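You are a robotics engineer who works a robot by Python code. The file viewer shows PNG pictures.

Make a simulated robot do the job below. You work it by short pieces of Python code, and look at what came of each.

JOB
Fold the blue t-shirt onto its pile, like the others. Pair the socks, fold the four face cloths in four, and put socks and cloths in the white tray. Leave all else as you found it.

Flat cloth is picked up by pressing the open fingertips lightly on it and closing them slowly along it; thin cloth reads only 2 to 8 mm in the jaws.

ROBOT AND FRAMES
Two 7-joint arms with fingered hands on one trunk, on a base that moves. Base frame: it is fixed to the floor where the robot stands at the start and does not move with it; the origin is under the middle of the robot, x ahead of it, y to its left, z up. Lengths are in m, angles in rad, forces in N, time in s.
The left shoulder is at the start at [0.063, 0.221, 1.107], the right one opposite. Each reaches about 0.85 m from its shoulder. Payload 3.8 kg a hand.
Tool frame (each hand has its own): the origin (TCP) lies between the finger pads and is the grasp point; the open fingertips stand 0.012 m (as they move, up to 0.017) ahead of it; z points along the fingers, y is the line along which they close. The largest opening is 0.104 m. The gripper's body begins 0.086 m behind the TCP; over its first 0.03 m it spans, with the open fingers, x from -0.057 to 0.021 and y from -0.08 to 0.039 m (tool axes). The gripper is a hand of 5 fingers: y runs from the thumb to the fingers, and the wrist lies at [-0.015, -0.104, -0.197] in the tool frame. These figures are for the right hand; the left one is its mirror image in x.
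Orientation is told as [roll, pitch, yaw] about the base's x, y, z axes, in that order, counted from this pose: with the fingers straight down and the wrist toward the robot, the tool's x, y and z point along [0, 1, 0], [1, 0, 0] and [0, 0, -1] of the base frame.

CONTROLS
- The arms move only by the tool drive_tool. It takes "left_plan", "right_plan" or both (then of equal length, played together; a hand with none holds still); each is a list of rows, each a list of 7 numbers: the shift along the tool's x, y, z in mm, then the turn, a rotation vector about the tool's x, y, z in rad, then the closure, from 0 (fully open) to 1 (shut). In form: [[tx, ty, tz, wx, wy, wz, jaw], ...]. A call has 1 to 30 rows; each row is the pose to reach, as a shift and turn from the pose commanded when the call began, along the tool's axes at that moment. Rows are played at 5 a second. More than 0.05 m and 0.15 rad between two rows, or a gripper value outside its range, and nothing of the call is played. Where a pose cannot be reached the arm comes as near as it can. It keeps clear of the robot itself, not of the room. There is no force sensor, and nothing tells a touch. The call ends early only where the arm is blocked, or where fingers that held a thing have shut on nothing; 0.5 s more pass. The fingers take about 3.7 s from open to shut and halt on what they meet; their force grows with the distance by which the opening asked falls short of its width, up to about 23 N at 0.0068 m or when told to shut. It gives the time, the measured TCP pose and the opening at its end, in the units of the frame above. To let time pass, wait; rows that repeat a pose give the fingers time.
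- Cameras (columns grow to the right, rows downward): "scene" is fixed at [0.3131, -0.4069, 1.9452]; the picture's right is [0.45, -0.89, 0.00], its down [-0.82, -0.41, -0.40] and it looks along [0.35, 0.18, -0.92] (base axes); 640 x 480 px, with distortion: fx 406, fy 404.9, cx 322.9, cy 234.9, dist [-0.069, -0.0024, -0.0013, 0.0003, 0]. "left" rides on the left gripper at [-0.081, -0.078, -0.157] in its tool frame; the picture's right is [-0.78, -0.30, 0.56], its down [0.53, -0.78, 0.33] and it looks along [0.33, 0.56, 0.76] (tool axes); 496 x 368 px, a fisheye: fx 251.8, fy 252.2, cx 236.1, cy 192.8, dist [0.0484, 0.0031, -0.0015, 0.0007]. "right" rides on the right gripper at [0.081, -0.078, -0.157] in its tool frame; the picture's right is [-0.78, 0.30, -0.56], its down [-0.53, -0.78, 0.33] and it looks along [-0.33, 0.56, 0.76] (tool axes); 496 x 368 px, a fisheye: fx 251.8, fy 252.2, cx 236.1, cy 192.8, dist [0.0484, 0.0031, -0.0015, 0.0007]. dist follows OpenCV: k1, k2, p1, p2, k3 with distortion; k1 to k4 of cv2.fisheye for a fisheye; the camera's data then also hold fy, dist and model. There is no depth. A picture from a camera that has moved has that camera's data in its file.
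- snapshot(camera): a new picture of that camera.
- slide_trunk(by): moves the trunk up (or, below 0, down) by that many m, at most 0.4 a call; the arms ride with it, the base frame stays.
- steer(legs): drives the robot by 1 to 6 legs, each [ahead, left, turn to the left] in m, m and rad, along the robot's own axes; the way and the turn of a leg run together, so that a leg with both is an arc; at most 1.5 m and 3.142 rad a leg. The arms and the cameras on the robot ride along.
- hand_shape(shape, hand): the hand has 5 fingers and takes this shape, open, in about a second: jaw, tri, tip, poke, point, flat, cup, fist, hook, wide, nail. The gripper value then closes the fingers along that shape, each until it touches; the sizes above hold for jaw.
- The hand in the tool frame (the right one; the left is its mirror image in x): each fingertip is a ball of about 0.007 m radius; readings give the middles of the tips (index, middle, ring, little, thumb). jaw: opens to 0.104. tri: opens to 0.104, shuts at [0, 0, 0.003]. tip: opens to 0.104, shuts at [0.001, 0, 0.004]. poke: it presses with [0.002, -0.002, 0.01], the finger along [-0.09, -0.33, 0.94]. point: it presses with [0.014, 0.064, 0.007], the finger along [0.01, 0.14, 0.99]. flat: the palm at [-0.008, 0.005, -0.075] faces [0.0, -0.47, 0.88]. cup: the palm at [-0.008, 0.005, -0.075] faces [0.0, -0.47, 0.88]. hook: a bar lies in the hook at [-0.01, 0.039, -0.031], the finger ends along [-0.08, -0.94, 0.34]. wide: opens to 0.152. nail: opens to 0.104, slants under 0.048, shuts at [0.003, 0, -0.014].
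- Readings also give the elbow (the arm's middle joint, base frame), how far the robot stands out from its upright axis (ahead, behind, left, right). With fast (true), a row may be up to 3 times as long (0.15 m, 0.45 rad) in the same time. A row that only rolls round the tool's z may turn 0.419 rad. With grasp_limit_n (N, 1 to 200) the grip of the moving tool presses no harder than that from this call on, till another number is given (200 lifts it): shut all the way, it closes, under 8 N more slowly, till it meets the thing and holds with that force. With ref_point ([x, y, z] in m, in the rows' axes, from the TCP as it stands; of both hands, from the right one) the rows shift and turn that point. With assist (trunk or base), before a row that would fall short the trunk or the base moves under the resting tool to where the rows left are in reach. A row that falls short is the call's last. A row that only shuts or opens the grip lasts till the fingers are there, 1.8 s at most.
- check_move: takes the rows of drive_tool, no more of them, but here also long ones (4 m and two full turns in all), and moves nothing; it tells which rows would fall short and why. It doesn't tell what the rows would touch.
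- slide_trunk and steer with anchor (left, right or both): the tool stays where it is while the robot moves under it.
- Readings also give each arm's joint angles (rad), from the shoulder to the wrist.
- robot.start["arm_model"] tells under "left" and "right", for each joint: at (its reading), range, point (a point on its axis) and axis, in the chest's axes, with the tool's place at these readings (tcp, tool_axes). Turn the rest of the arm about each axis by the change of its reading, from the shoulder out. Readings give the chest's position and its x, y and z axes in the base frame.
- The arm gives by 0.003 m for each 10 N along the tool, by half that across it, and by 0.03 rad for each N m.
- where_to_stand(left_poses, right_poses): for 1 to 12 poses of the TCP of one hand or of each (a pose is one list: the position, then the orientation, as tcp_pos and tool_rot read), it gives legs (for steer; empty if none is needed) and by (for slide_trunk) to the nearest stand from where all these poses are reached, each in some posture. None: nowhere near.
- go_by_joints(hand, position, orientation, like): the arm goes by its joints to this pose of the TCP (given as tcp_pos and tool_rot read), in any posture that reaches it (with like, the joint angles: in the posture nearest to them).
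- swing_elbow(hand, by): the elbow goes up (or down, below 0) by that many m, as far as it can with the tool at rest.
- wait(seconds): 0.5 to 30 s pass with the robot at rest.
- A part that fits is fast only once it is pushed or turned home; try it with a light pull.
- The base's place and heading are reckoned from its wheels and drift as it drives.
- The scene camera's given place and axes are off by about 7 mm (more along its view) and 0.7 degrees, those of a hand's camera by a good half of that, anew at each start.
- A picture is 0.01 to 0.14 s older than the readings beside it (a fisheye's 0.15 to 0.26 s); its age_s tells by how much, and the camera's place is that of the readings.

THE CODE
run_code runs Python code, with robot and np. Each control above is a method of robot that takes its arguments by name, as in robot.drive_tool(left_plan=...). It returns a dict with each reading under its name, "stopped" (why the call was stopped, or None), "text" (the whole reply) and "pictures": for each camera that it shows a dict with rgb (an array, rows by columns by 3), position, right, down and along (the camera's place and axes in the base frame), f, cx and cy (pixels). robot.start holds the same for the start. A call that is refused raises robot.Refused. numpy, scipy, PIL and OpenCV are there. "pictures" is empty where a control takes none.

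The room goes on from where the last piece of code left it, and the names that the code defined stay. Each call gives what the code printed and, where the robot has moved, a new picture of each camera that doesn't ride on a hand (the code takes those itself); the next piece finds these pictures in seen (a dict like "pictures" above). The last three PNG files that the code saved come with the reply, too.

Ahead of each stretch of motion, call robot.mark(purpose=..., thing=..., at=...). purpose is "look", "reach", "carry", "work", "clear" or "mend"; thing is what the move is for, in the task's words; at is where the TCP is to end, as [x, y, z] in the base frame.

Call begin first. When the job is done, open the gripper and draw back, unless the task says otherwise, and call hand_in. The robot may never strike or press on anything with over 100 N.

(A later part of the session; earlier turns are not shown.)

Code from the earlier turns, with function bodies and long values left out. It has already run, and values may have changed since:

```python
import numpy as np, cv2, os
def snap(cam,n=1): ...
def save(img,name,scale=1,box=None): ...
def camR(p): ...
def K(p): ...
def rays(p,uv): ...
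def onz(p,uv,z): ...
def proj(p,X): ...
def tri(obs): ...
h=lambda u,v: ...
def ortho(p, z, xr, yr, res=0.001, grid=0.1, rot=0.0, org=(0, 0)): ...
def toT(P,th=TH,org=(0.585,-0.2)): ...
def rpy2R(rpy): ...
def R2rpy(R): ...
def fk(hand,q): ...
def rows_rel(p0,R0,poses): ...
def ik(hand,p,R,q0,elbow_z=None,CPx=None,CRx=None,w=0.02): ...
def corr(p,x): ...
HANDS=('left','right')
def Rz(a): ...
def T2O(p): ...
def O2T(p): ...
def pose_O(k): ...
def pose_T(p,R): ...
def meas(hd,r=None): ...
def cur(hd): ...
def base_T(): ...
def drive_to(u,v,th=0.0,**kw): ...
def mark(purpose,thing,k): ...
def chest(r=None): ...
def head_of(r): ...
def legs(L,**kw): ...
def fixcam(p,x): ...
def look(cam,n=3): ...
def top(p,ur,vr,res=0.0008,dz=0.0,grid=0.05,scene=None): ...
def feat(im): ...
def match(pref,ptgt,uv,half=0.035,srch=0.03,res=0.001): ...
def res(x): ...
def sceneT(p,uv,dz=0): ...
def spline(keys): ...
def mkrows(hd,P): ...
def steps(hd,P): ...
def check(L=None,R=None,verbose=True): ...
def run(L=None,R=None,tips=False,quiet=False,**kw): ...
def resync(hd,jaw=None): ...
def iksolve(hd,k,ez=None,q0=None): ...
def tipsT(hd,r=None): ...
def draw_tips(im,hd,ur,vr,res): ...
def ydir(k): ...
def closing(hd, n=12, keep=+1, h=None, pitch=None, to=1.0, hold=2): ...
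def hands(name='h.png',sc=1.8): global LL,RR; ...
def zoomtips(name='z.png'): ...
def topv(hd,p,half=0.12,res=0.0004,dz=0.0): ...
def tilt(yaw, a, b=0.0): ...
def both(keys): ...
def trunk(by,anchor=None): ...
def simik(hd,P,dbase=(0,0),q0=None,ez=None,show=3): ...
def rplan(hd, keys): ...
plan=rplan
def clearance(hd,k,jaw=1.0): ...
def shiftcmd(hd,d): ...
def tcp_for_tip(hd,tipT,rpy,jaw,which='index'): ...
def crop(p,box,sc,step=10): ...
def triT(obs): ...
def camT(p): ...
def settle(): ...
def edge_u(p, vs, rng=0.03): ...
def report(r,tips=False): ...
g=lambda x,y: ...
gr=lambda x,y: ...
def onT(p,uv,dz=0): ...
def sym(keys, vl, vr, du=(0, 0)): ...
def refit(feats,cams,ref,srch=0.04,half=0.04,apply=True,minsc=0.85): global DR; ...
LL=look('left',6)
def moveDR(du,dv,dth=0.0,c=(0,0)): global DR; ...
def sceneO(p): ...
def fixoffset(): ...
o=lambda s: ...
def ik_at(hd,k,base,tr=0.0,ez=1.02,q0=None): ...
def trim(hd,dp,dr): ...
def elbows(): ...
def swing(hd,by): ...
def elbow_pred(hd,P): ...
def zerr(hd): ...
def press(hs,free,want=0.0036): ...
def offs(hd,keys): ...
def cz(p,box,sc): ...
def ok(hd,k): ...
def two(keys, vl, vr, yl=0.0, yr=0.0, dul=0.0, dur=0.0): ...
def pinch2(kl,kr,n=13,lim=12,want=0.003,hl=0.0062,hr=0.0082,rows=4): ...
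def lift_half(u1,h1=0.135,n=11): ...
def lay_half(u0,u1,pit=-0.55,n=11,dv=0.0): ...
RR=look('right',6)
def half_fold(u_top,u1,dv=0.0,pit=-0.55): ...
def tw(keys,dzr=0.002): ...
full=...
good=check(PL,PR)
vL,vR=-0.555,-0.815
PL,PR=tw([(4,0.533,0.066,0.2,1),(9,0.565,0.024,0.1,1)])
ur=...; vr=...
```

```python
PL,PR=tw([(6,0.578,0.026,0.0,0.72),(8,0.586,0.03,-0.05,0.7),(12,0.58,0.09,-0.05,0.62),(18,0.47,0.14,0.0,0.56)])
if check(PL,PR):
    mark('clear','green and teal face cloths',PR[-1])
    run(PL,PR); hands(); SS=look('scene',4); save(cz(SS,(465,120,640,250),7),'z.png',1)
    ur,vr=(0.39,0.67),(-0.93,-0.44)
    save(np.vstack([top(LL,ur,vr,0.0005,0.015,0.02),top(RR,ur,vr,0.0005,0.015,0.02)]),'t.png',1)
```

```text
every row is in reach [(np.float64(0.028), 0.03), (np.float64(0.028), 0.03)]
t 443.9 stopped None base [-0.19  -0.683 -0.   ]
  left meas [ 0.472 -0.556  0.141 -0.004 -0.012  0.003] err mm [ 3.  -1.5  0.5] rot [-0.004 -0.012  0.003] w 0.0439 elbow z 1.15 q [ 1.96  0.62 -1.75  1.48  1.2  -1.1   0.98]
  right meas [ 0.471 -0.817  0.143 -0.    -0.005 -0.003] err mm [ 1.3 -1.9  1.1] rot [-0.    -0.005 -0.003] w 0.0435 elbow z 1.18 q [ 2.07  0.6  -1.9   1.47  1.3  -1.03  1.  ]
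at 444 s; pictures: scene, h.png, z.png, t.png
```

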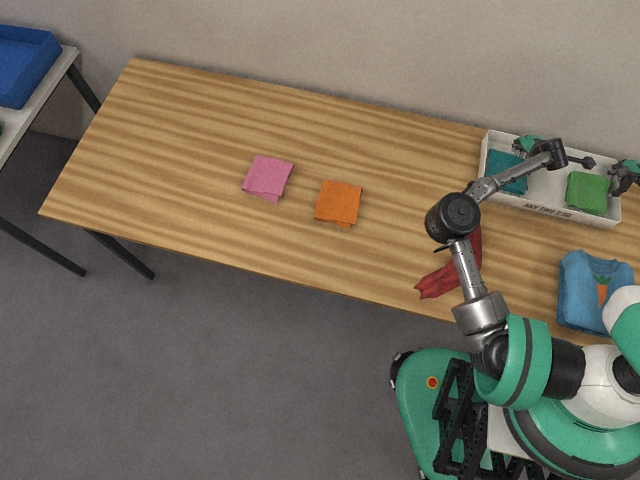

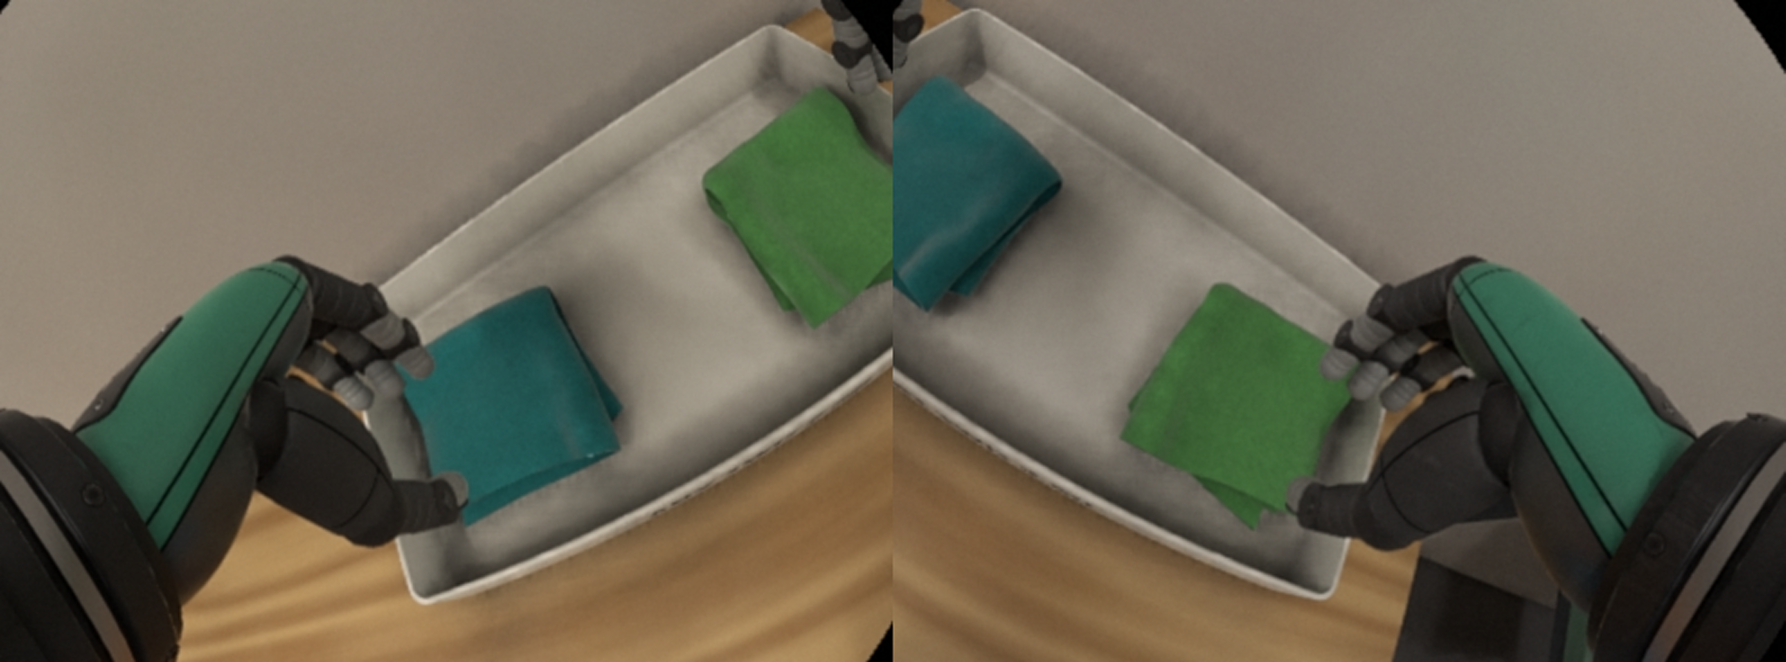

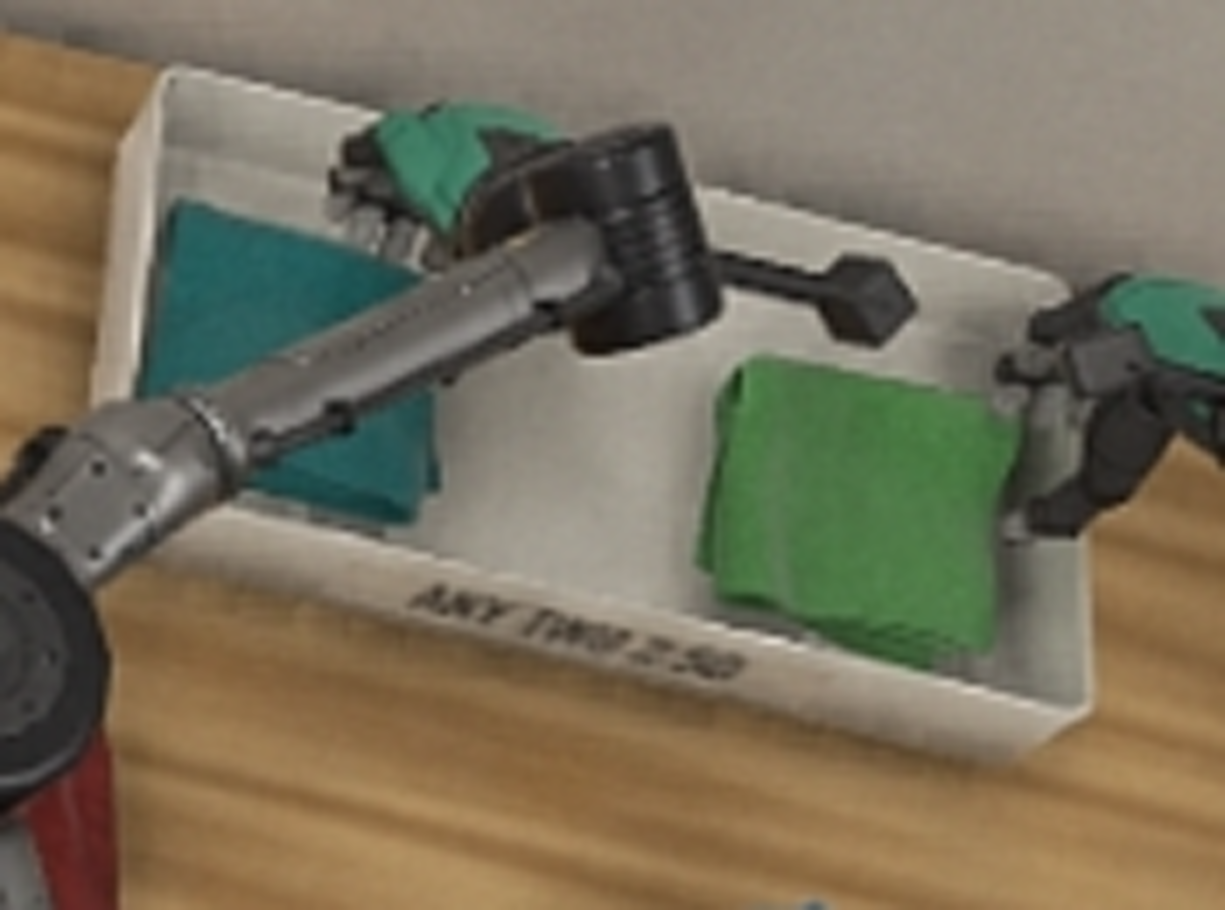

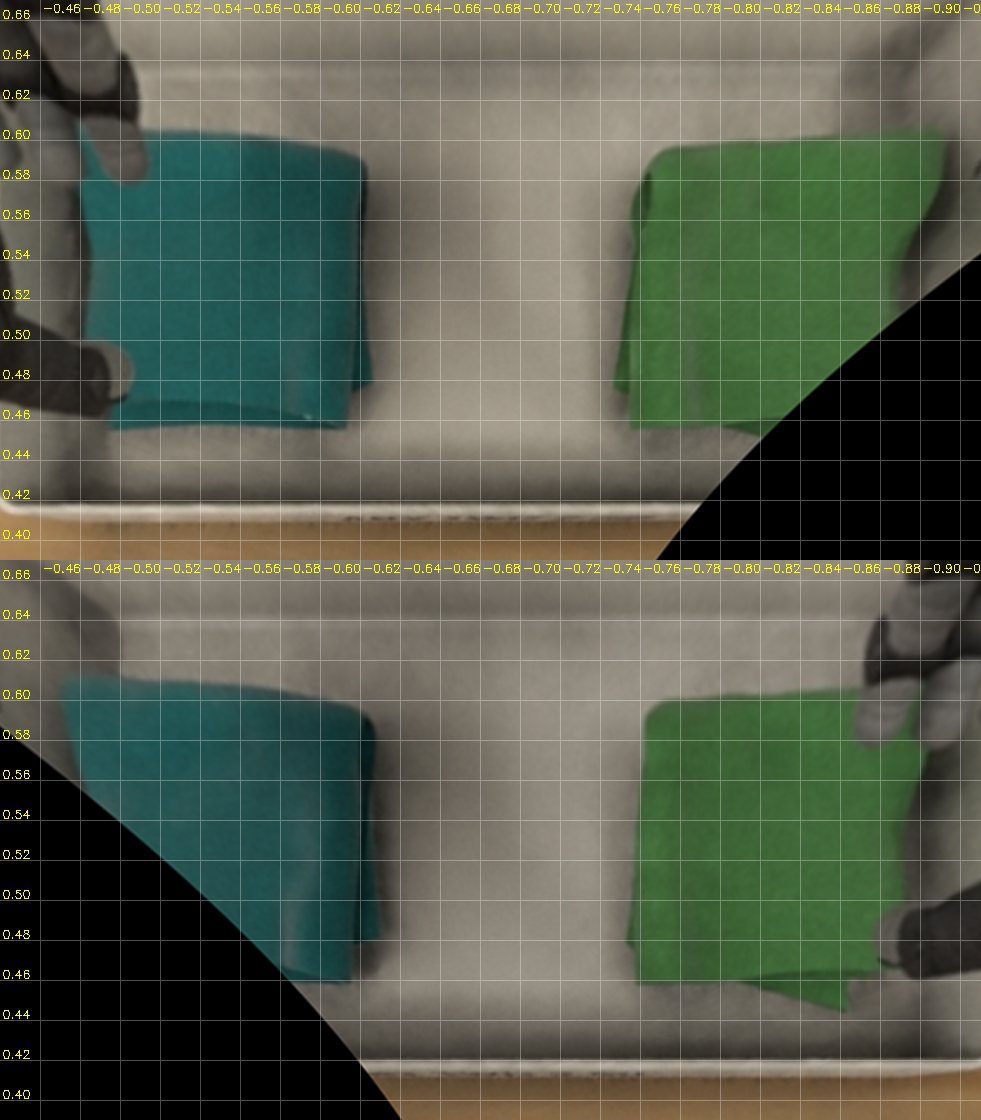

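```python
mark('reach','pink and orange face cloths',[0.35,-0.045,0.03])
drive_to(-0.285,0.075,0.0)
hands(); SS=look('scene',6)
ur,vr=(0.1,0.72),(-0.25,0.4)
save(np.hstack([top(LL,ur,vr,0.001,0.0,0.05),top(RR,ur,vr,0.001,0.0,0.05)]),'t.png',1)
```

```text
t 448.7 stopped None base [-0.287  0.044  0.023]
  left meas [ 0.371  0.19   0.14  -0.004 -0.011  0.024] err mm [ 3.3 -1.6  0. ] rot [-0.004 -0.011  0.002] w 0.0439 elbow z 1.15 q [ 1.96  0.62 -1.75  1.47  1.21 -1.1   0.98]
  right meas [ 0.376 -0.071  0.144  0.    -0.003  0.018] err mm [ 1.3 -2.2  1.5] rot [ 0.    -0.003 -0.004] w 0.0435 elbow z 1.18 q [ 2.06  0.6  -1.9   1.47  1.3  -1.03  0.99]
at 449 s; pictures: scene, h.png, t.png
```

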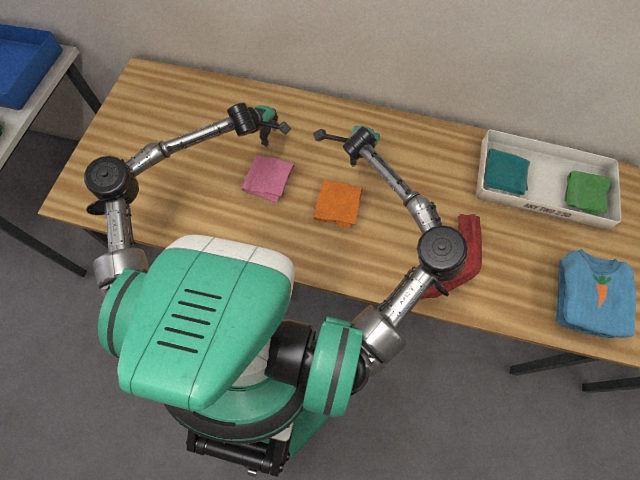

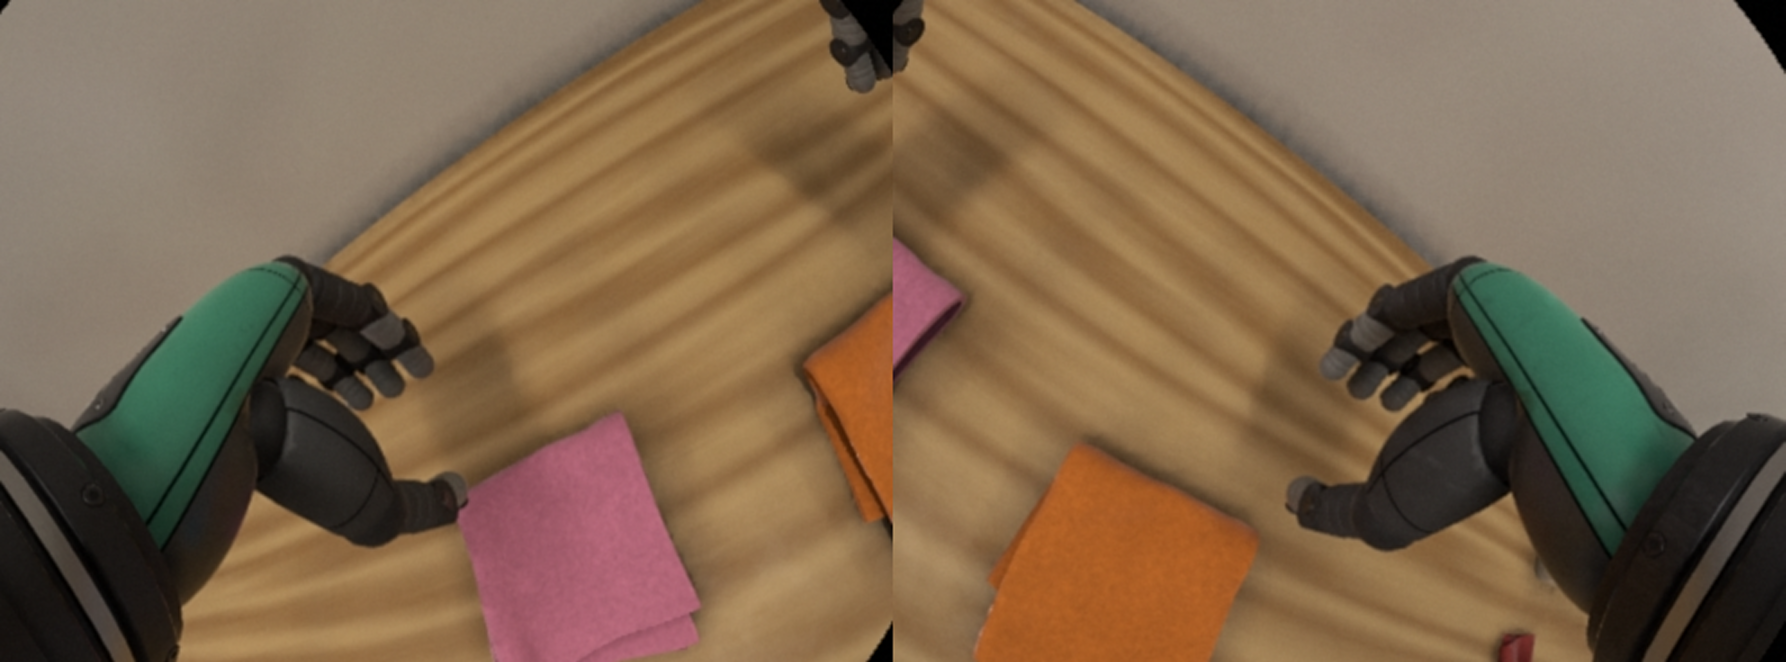

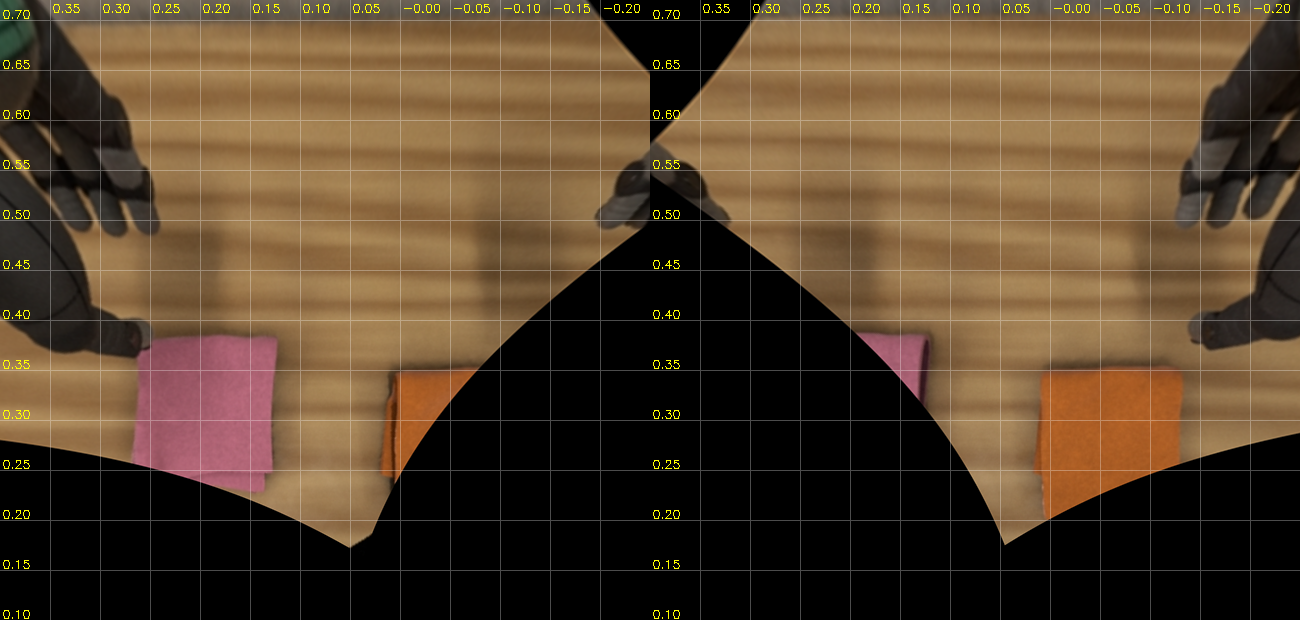

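```python
L8=look('left',6);R8=look('right',6)
print('pink fr',triT([(L8,g(619,412)),(R8,gr(961,296))]))
print('orange fl',triT([(L8,g(806,363)),(R8,gr(1079,442))]))
ur,vr=(0.18,0.42),(-0.16,0.3)
save(np.vstack([top(L8,ur,vr,0.0005,0.012,0.02),top(R8,ur,vr,0.0005,0.012,0.02),top(SS,ur,vr,0.0005,0.012,0.02)]),'t.png',1)
save(np.hstack([cz(L8,(426,150,496,300),6),cz(R8,(0,110,70,260),6)]),'z.png',1)
```

```text
pink fr (array([0.382, 0.124, 0.004]), [0.0008, 0.0008])
orange fl (array([0.345, 0.007, 0.015]), [0.0008, 0.0008])
at 449 s; pictures: t.png, z.png
```

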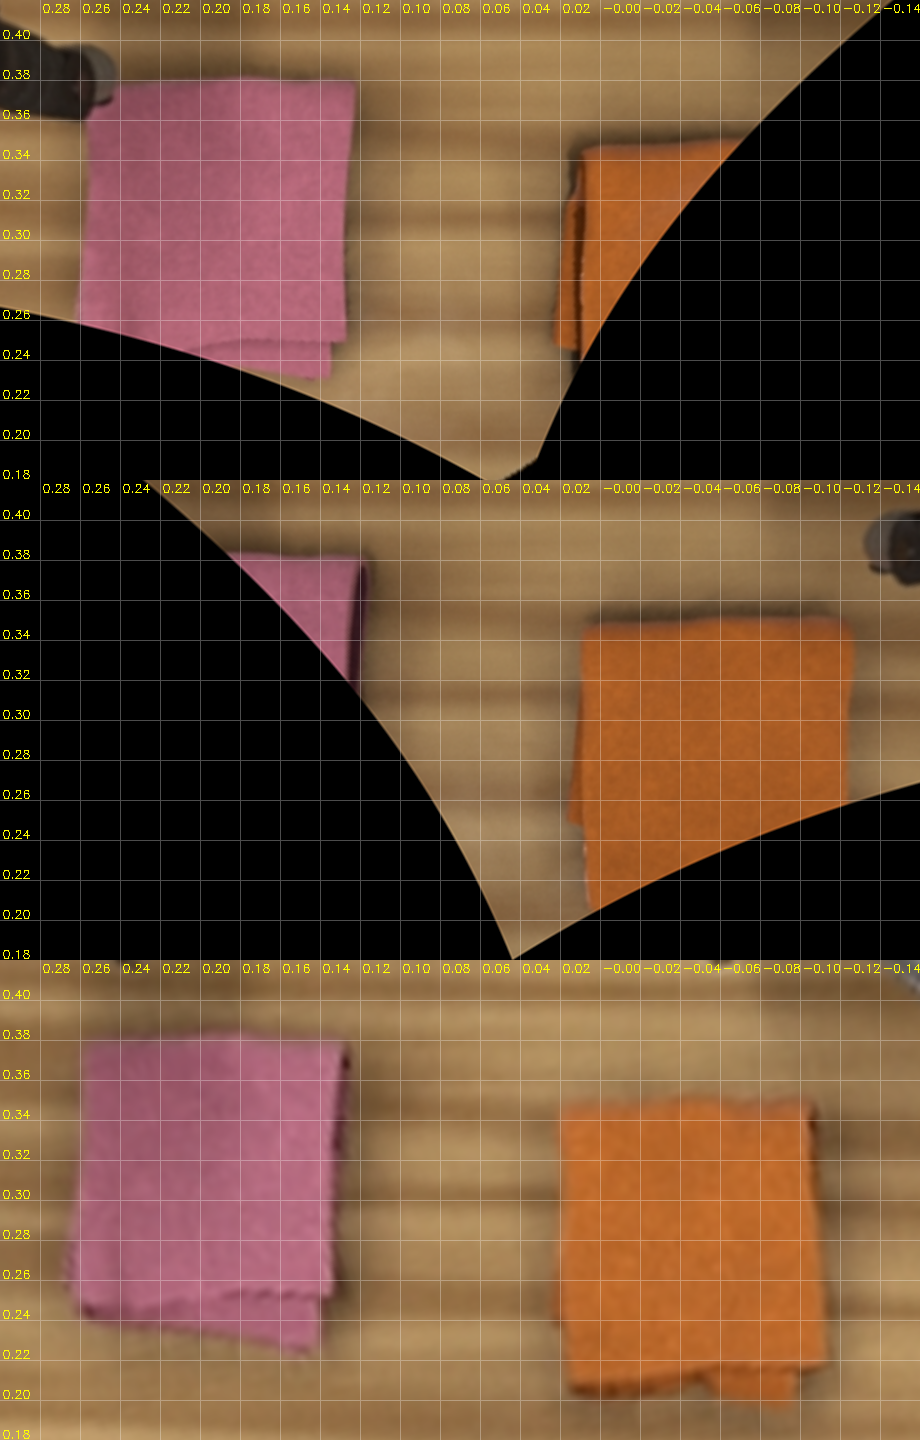

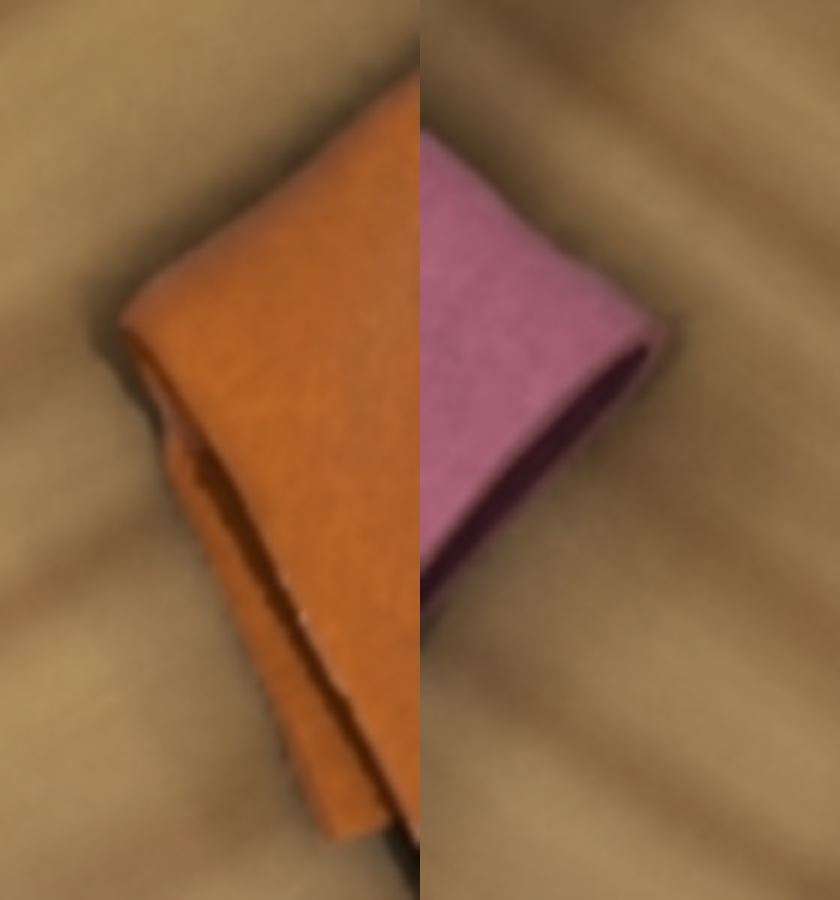

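```python
moveDR(0.0,-0.012,0.0,(0.3,0.07))
gl=[0.381-0.015-0.003,0.203,0.036,0,0.19,0.0,0.625]; gr_=[0.349-0.015-0.001,-0.043,0.04,0,0.185,0.0,0.625]
PL,PR=plan('left',[(7,gl)]),plan('right',[(7,gr_)])
if check(PL,PR):
    mark('reach','pink and orange face cloths',gr_)
    run(PL,PR); hands()
    save(np.hstack([topv('left',LL,0.1,0.0003,0.012),topv('right',RR,0.1,0.0003,0.012)]),'t.png',1)
```

```text
DR [-0.027  0.029  0.064] base [-0.287  0.056  0.023]
every row is in reach [(np.float64(0.022), 0.041), (np.float64(0.024), 0.04)]
t 450.5 stopped None base [-0.287  0.056  0.023]
  left meas [0.367 0.201 0.036 0.    0.181 0.004] err mm [ 4.2 -2.3  0.3] rot [ 0.    -0.009  0.004] w 0.0393 elbow z 1.11 q [ 1.77  0.52 -1.76  1.26  1.3  -1.07  0.83]
  right meas [ 0.335 -0.045  0.041 -0.003  0.178 -0.001] err mm [ 2.4 -2.4  0.7] rot [-0.003 -0.007 -0.001] w 0.0389 elbow z 1.14 q [ 1.92  0.56 -1.95  1.47  1.33 -1.03  1.05]
at 451 s; pictures: scene, h.png, t.png
```

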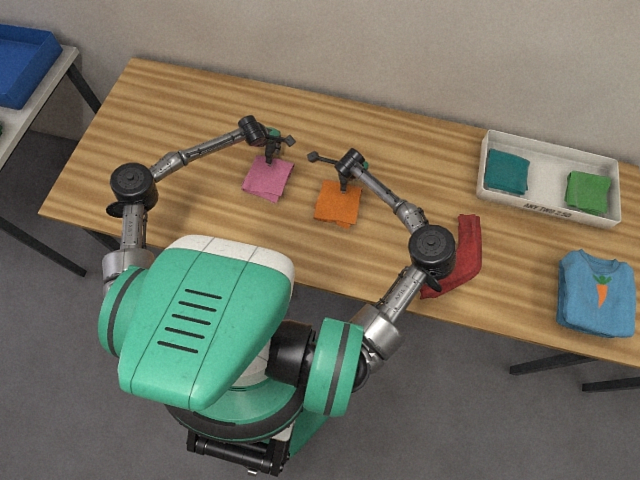

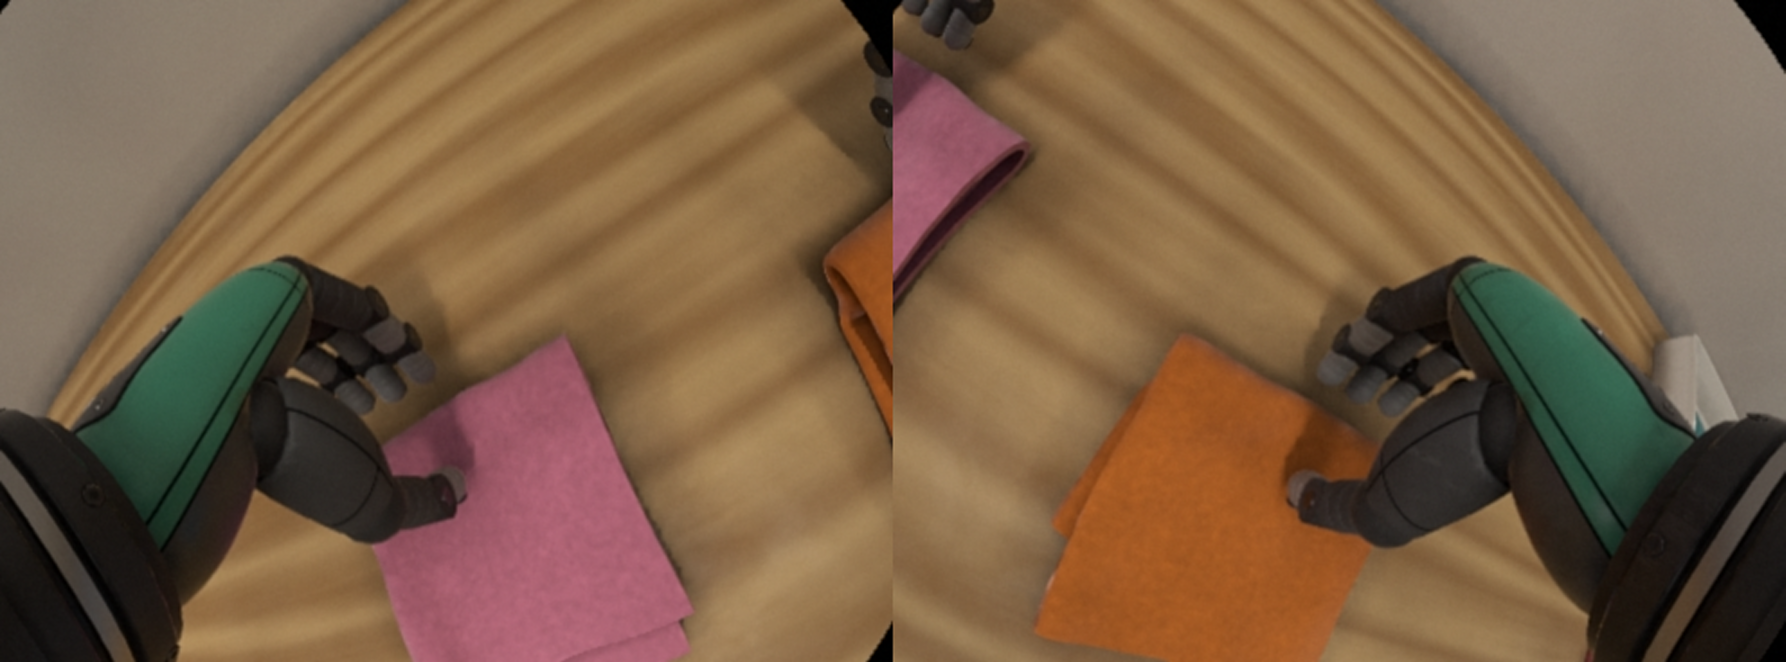

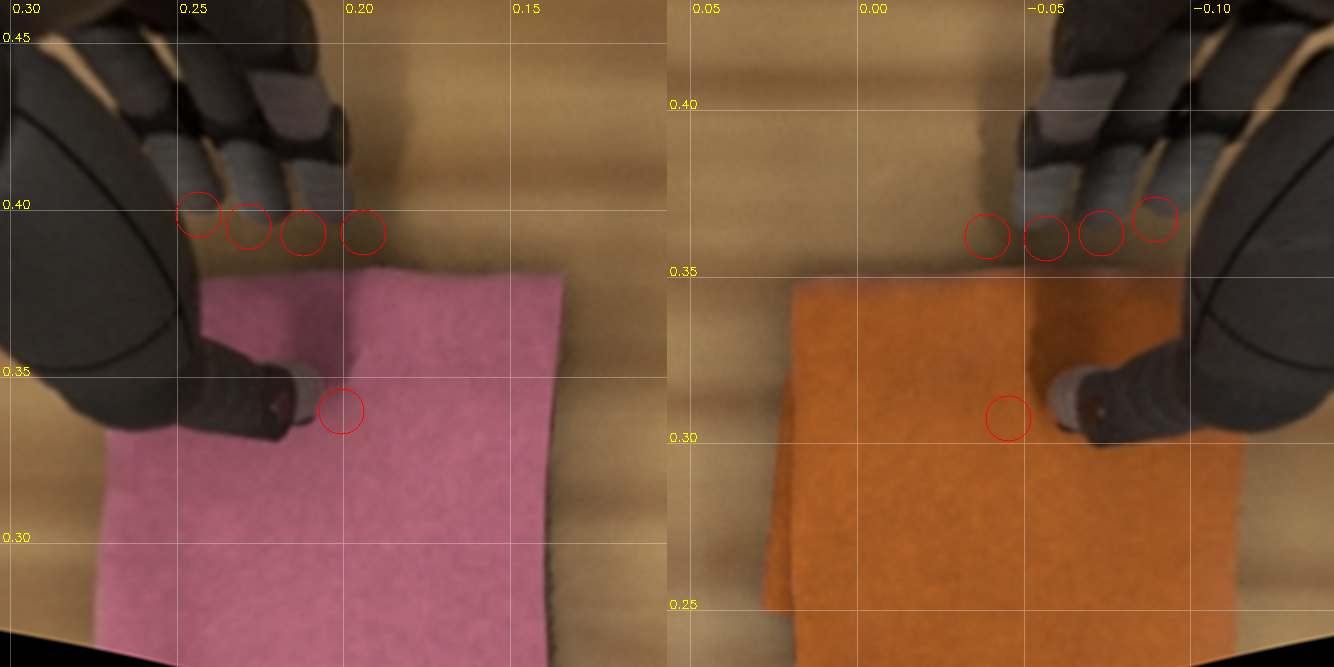

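```python
free={h:zerr(h) for h in HANDS}
a=cur('left'); a[2]=0.0085; a[0]+=0.001; b=cur('right'); b[2]=0.013; b[0]+=0.002
run(plan('left',[(5,a)]),plan('right',[(5,b)]),quiet=True)
print({h:(meas(h).round(4),round(zerr(h)-free[h],4)) for h in HANDS})
press(list(HANDS),free,0.0028)
for h in HANDS: print(h,np.round(tipsT(h),4).tolist())
hands()
```

```text
{'left': (array([0.368, 0.2  , 0.011, 0.   , 0.181, 0.004]), np.float64(0.0017)), 'right': (array([ 0.337, -0.045,  0.017, -0.002,  0.18 , -0.001]), np.float64(0.0028))}
pressed {'left': (np.float64(0.0104), np.float64(0.0027)), 'right': (np.float64(0.0167), np.float64(0.003))}
left [[0.394, 0.1949, 0.0016], [0.3938, 0.211, 0.0013], [0.3958, 0.2277, 0.0051], [0.3995, 0.2425, 0.0173], [0.3403, 0.1994, 0.0104]]
right [[0.3629, -0.0391, 0.0081], [0.3623, -0.0569, 0.0082], [0.3639, -0.0734, 0.0122], [0.368, -0.0897, 0.0234], [0.3086, -0.0453, 0.0195]]
at 453 s; pictures: scene, h.png
```

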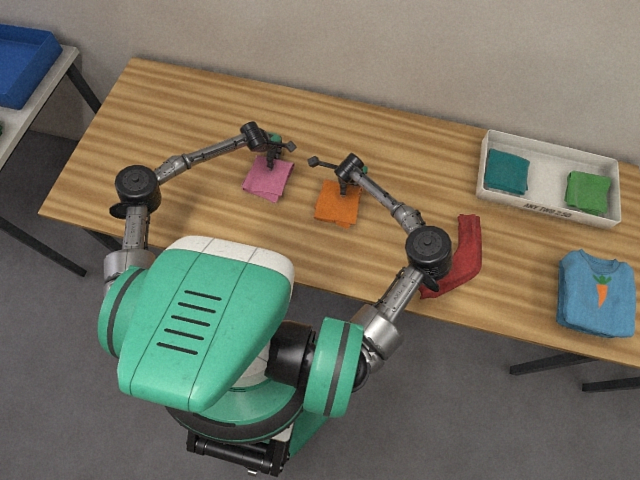

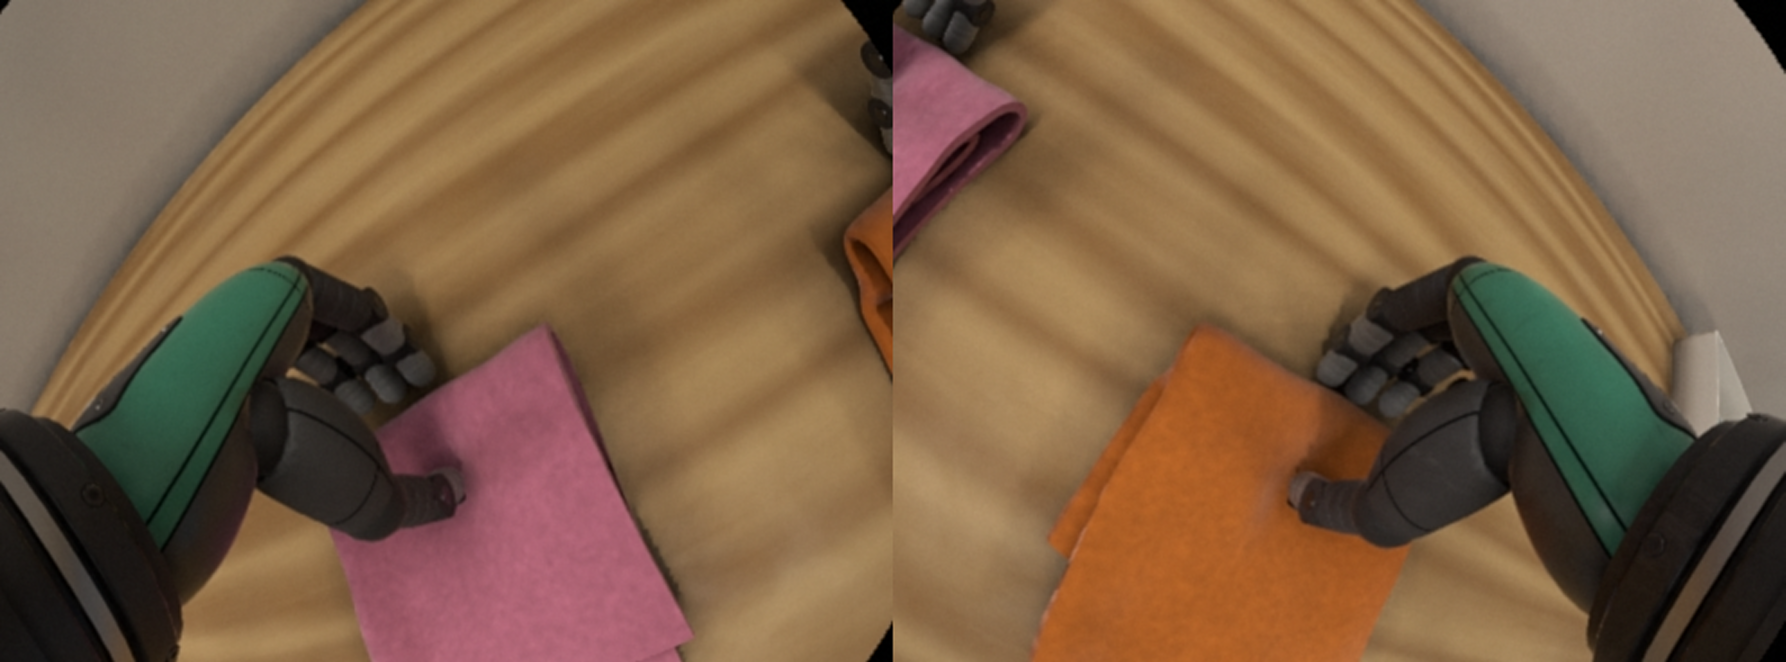

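```python
def close_thumb(hd,n=11,p1=0.3,wmin=0.012):
    k0=cur(hd); w0=0.0075+0.052*(1-k0[6]); T=k0[:3]+rpy2R(k0[3:6])@np.array([0,-w0,0.003]); P=[]
    for i in range(1,n+3):
        s=min(i/n,1); k=k0.copy(); k[6]=k0[6]+(1-k0[6])*s; k[4]=k0[4]+(p1-k0[4])*s
        w=max(0.0075+0.052*(1-k[6]),wmin); k[:3]=T-rpy2R(k[3:6])@np.array([0,-w,0.003]); P.append(k)
    return np.array(P)
run(close_thumb('left'),close_thumb('right'),tips=True,grasp_limit_n=14)
hands(); zoomtips()
```

```text
t 456.0 stopped None base [-0.287  0.056  0.023]
  left meas [ 0.355  0.201  0.011 -0.005  0.286  0.006] err mm [ 5.6 -2.4  2.4] rot [-0.005 -0.014  0.007] w 0.0109 elbow z 1.1 q [ 1.73  0.48 -1.76  1.18  1.38 -1.1   0.76]
    tips [[-0.0052, 0.0117, 0.0042], [0.011, 0.0135, 0.0028], [0.0282, 0.0075, -0.0003], [0.043, 0.0092, -0.0118], [-0.0026, -0.0075, 0.0006]]
  right meas [ 0.323 -0.046  0.018 -0.002  0.292 -0.005] err mm [ 3.2 -2.7  3.9] rot [-0.002 -0.008 -0.005] w 0.0089 elbow z 1.13 q [ 1.86  0.52 -1.92  1.39  1.42 -1.08  0.96]
    tips [[0.006, 0.0096, 0.0044], [-0.0117, 0.0098, 0.0034], [-0.0276, 0.0059, -0.0002], [-0.0432, 0.0078, -0.0124], [0.0022, -0.0078, 0.001]]
at 456 s; pictures: scene, h.png, z.png
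```

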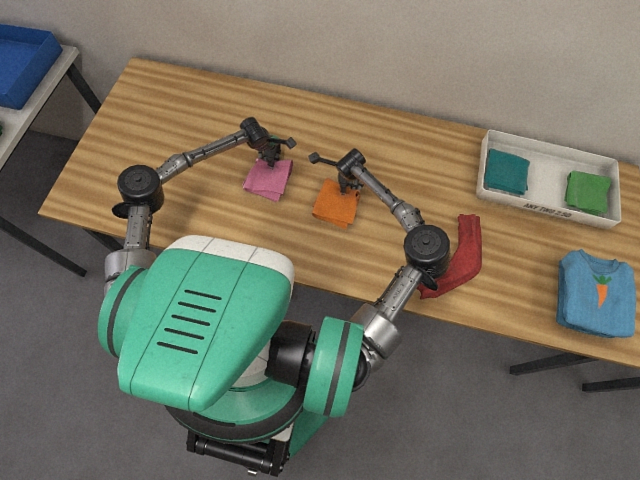

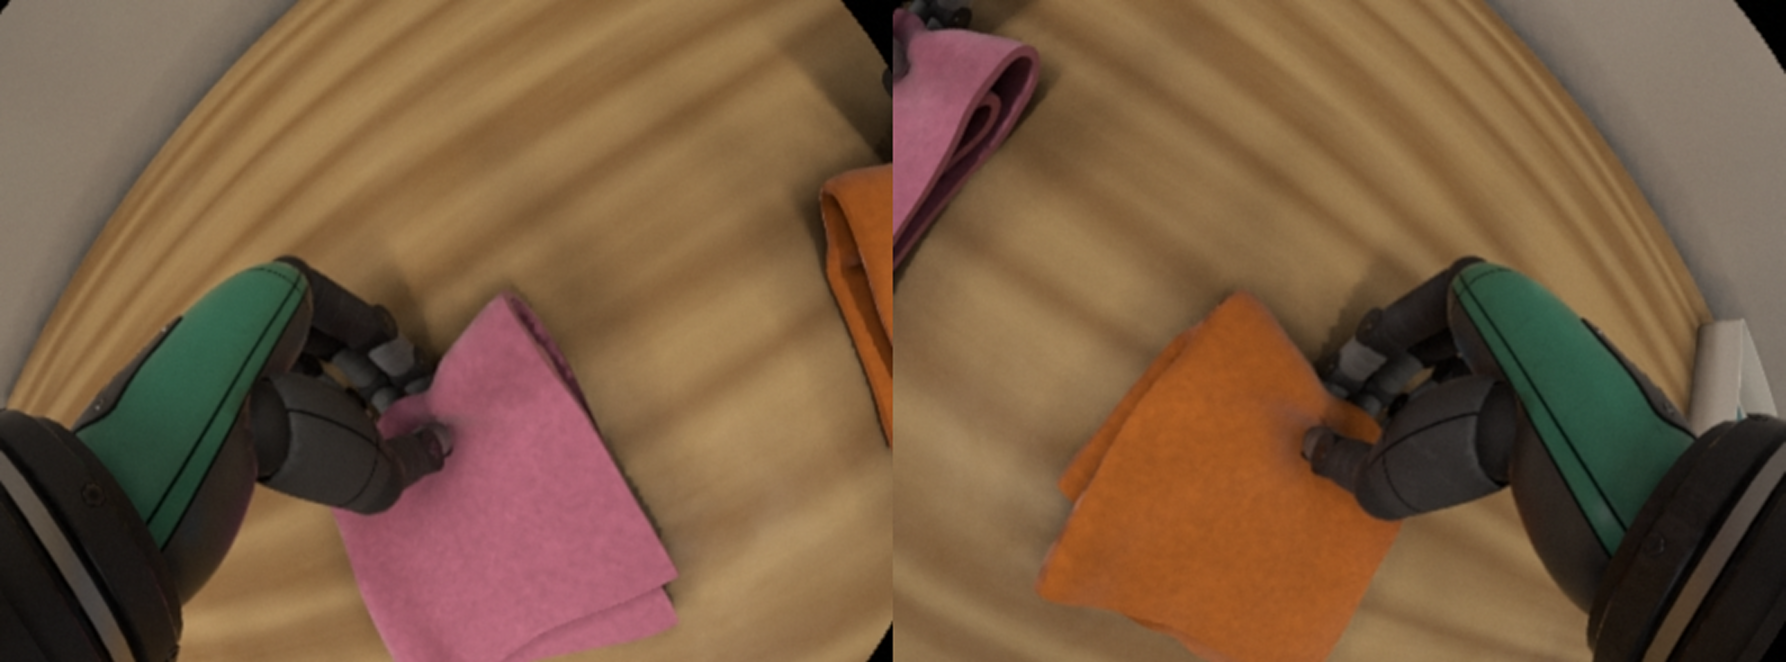

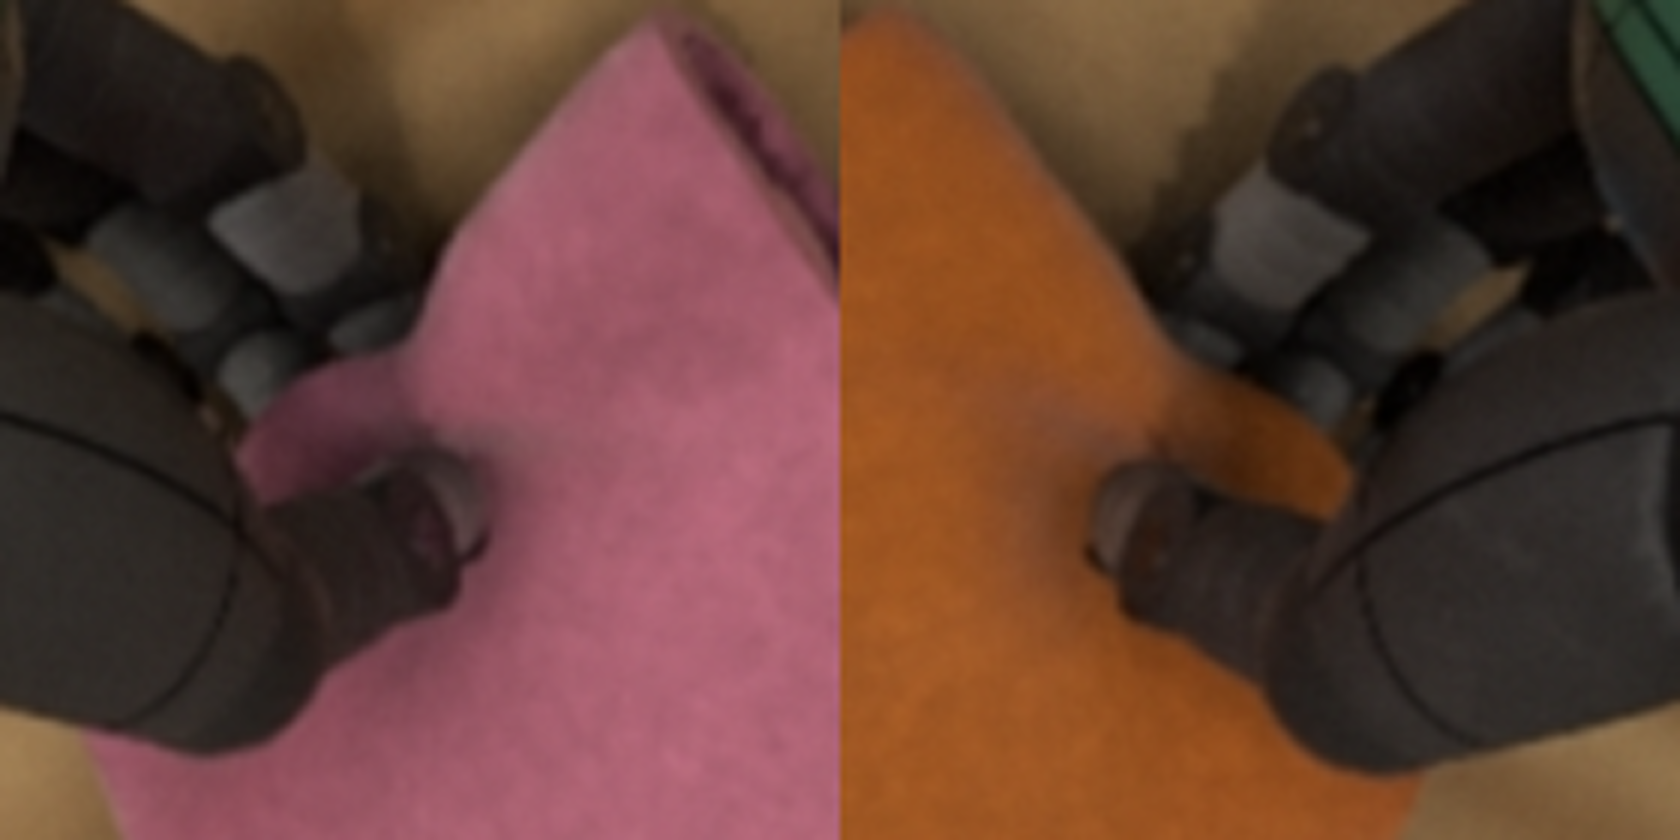

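```python
kl,kr=cur('left'),cur('right'); a=kl.copy(); a[2]+=0.008; b=kr.copy(); b[2]+=0.008
PL=plan('left',[(2,a),(8,[0.315,0.202,0.11,0,0.12,0.01,1]),(14,[0.288,0.2,0.23]+tilt(0.023,0.0)+[1])])
PR=plan('right',[(2,b),(8,[0.30,-0.05,0.113,0,0.12,0.01,1]),(14,[0.295,-0.06,0.23]+tilt(0.023,0.0)+[1])])
if check(PL,PR):
    mark('carry','pink and orange face cloths',[0.56,-0.815,0.05])
    run(PL,PR); hands(); SS=look('scene',4); save(cz(SS,(220,90,400,230),6),'z.png',1)
```

```text
every row is in reach [(np.float64(0.027), 0.04), (np.float64(0.026), 0.04)]
t 459.3 stopped None base [-0.287  0.056  0.023]
  left meas [ 0.29   0.197  0.229 -0.003 -0.008  0.023] err mm [ 1.8 -2.6 -0.6] rot [-0.003 -0.008 -0.   ] w 0.0106 elbow z 1.19 q [ 2.11  0.77 -1.65  1.78  1.29 -1.34  1.06]
  right meas [ 0.296 -0.063  0.231 -0.003 -0.005  0.025] err mm [ 0.8 -2.5  0.9] rot [-0.003 -0.005  0.002] w 0.0089 elbow z 1.21 q [ 2.24  0.77 -1.81  1.78  1.37 -1.25  1.05]
at 461 s; pictures: scene, h.png, z.png
```

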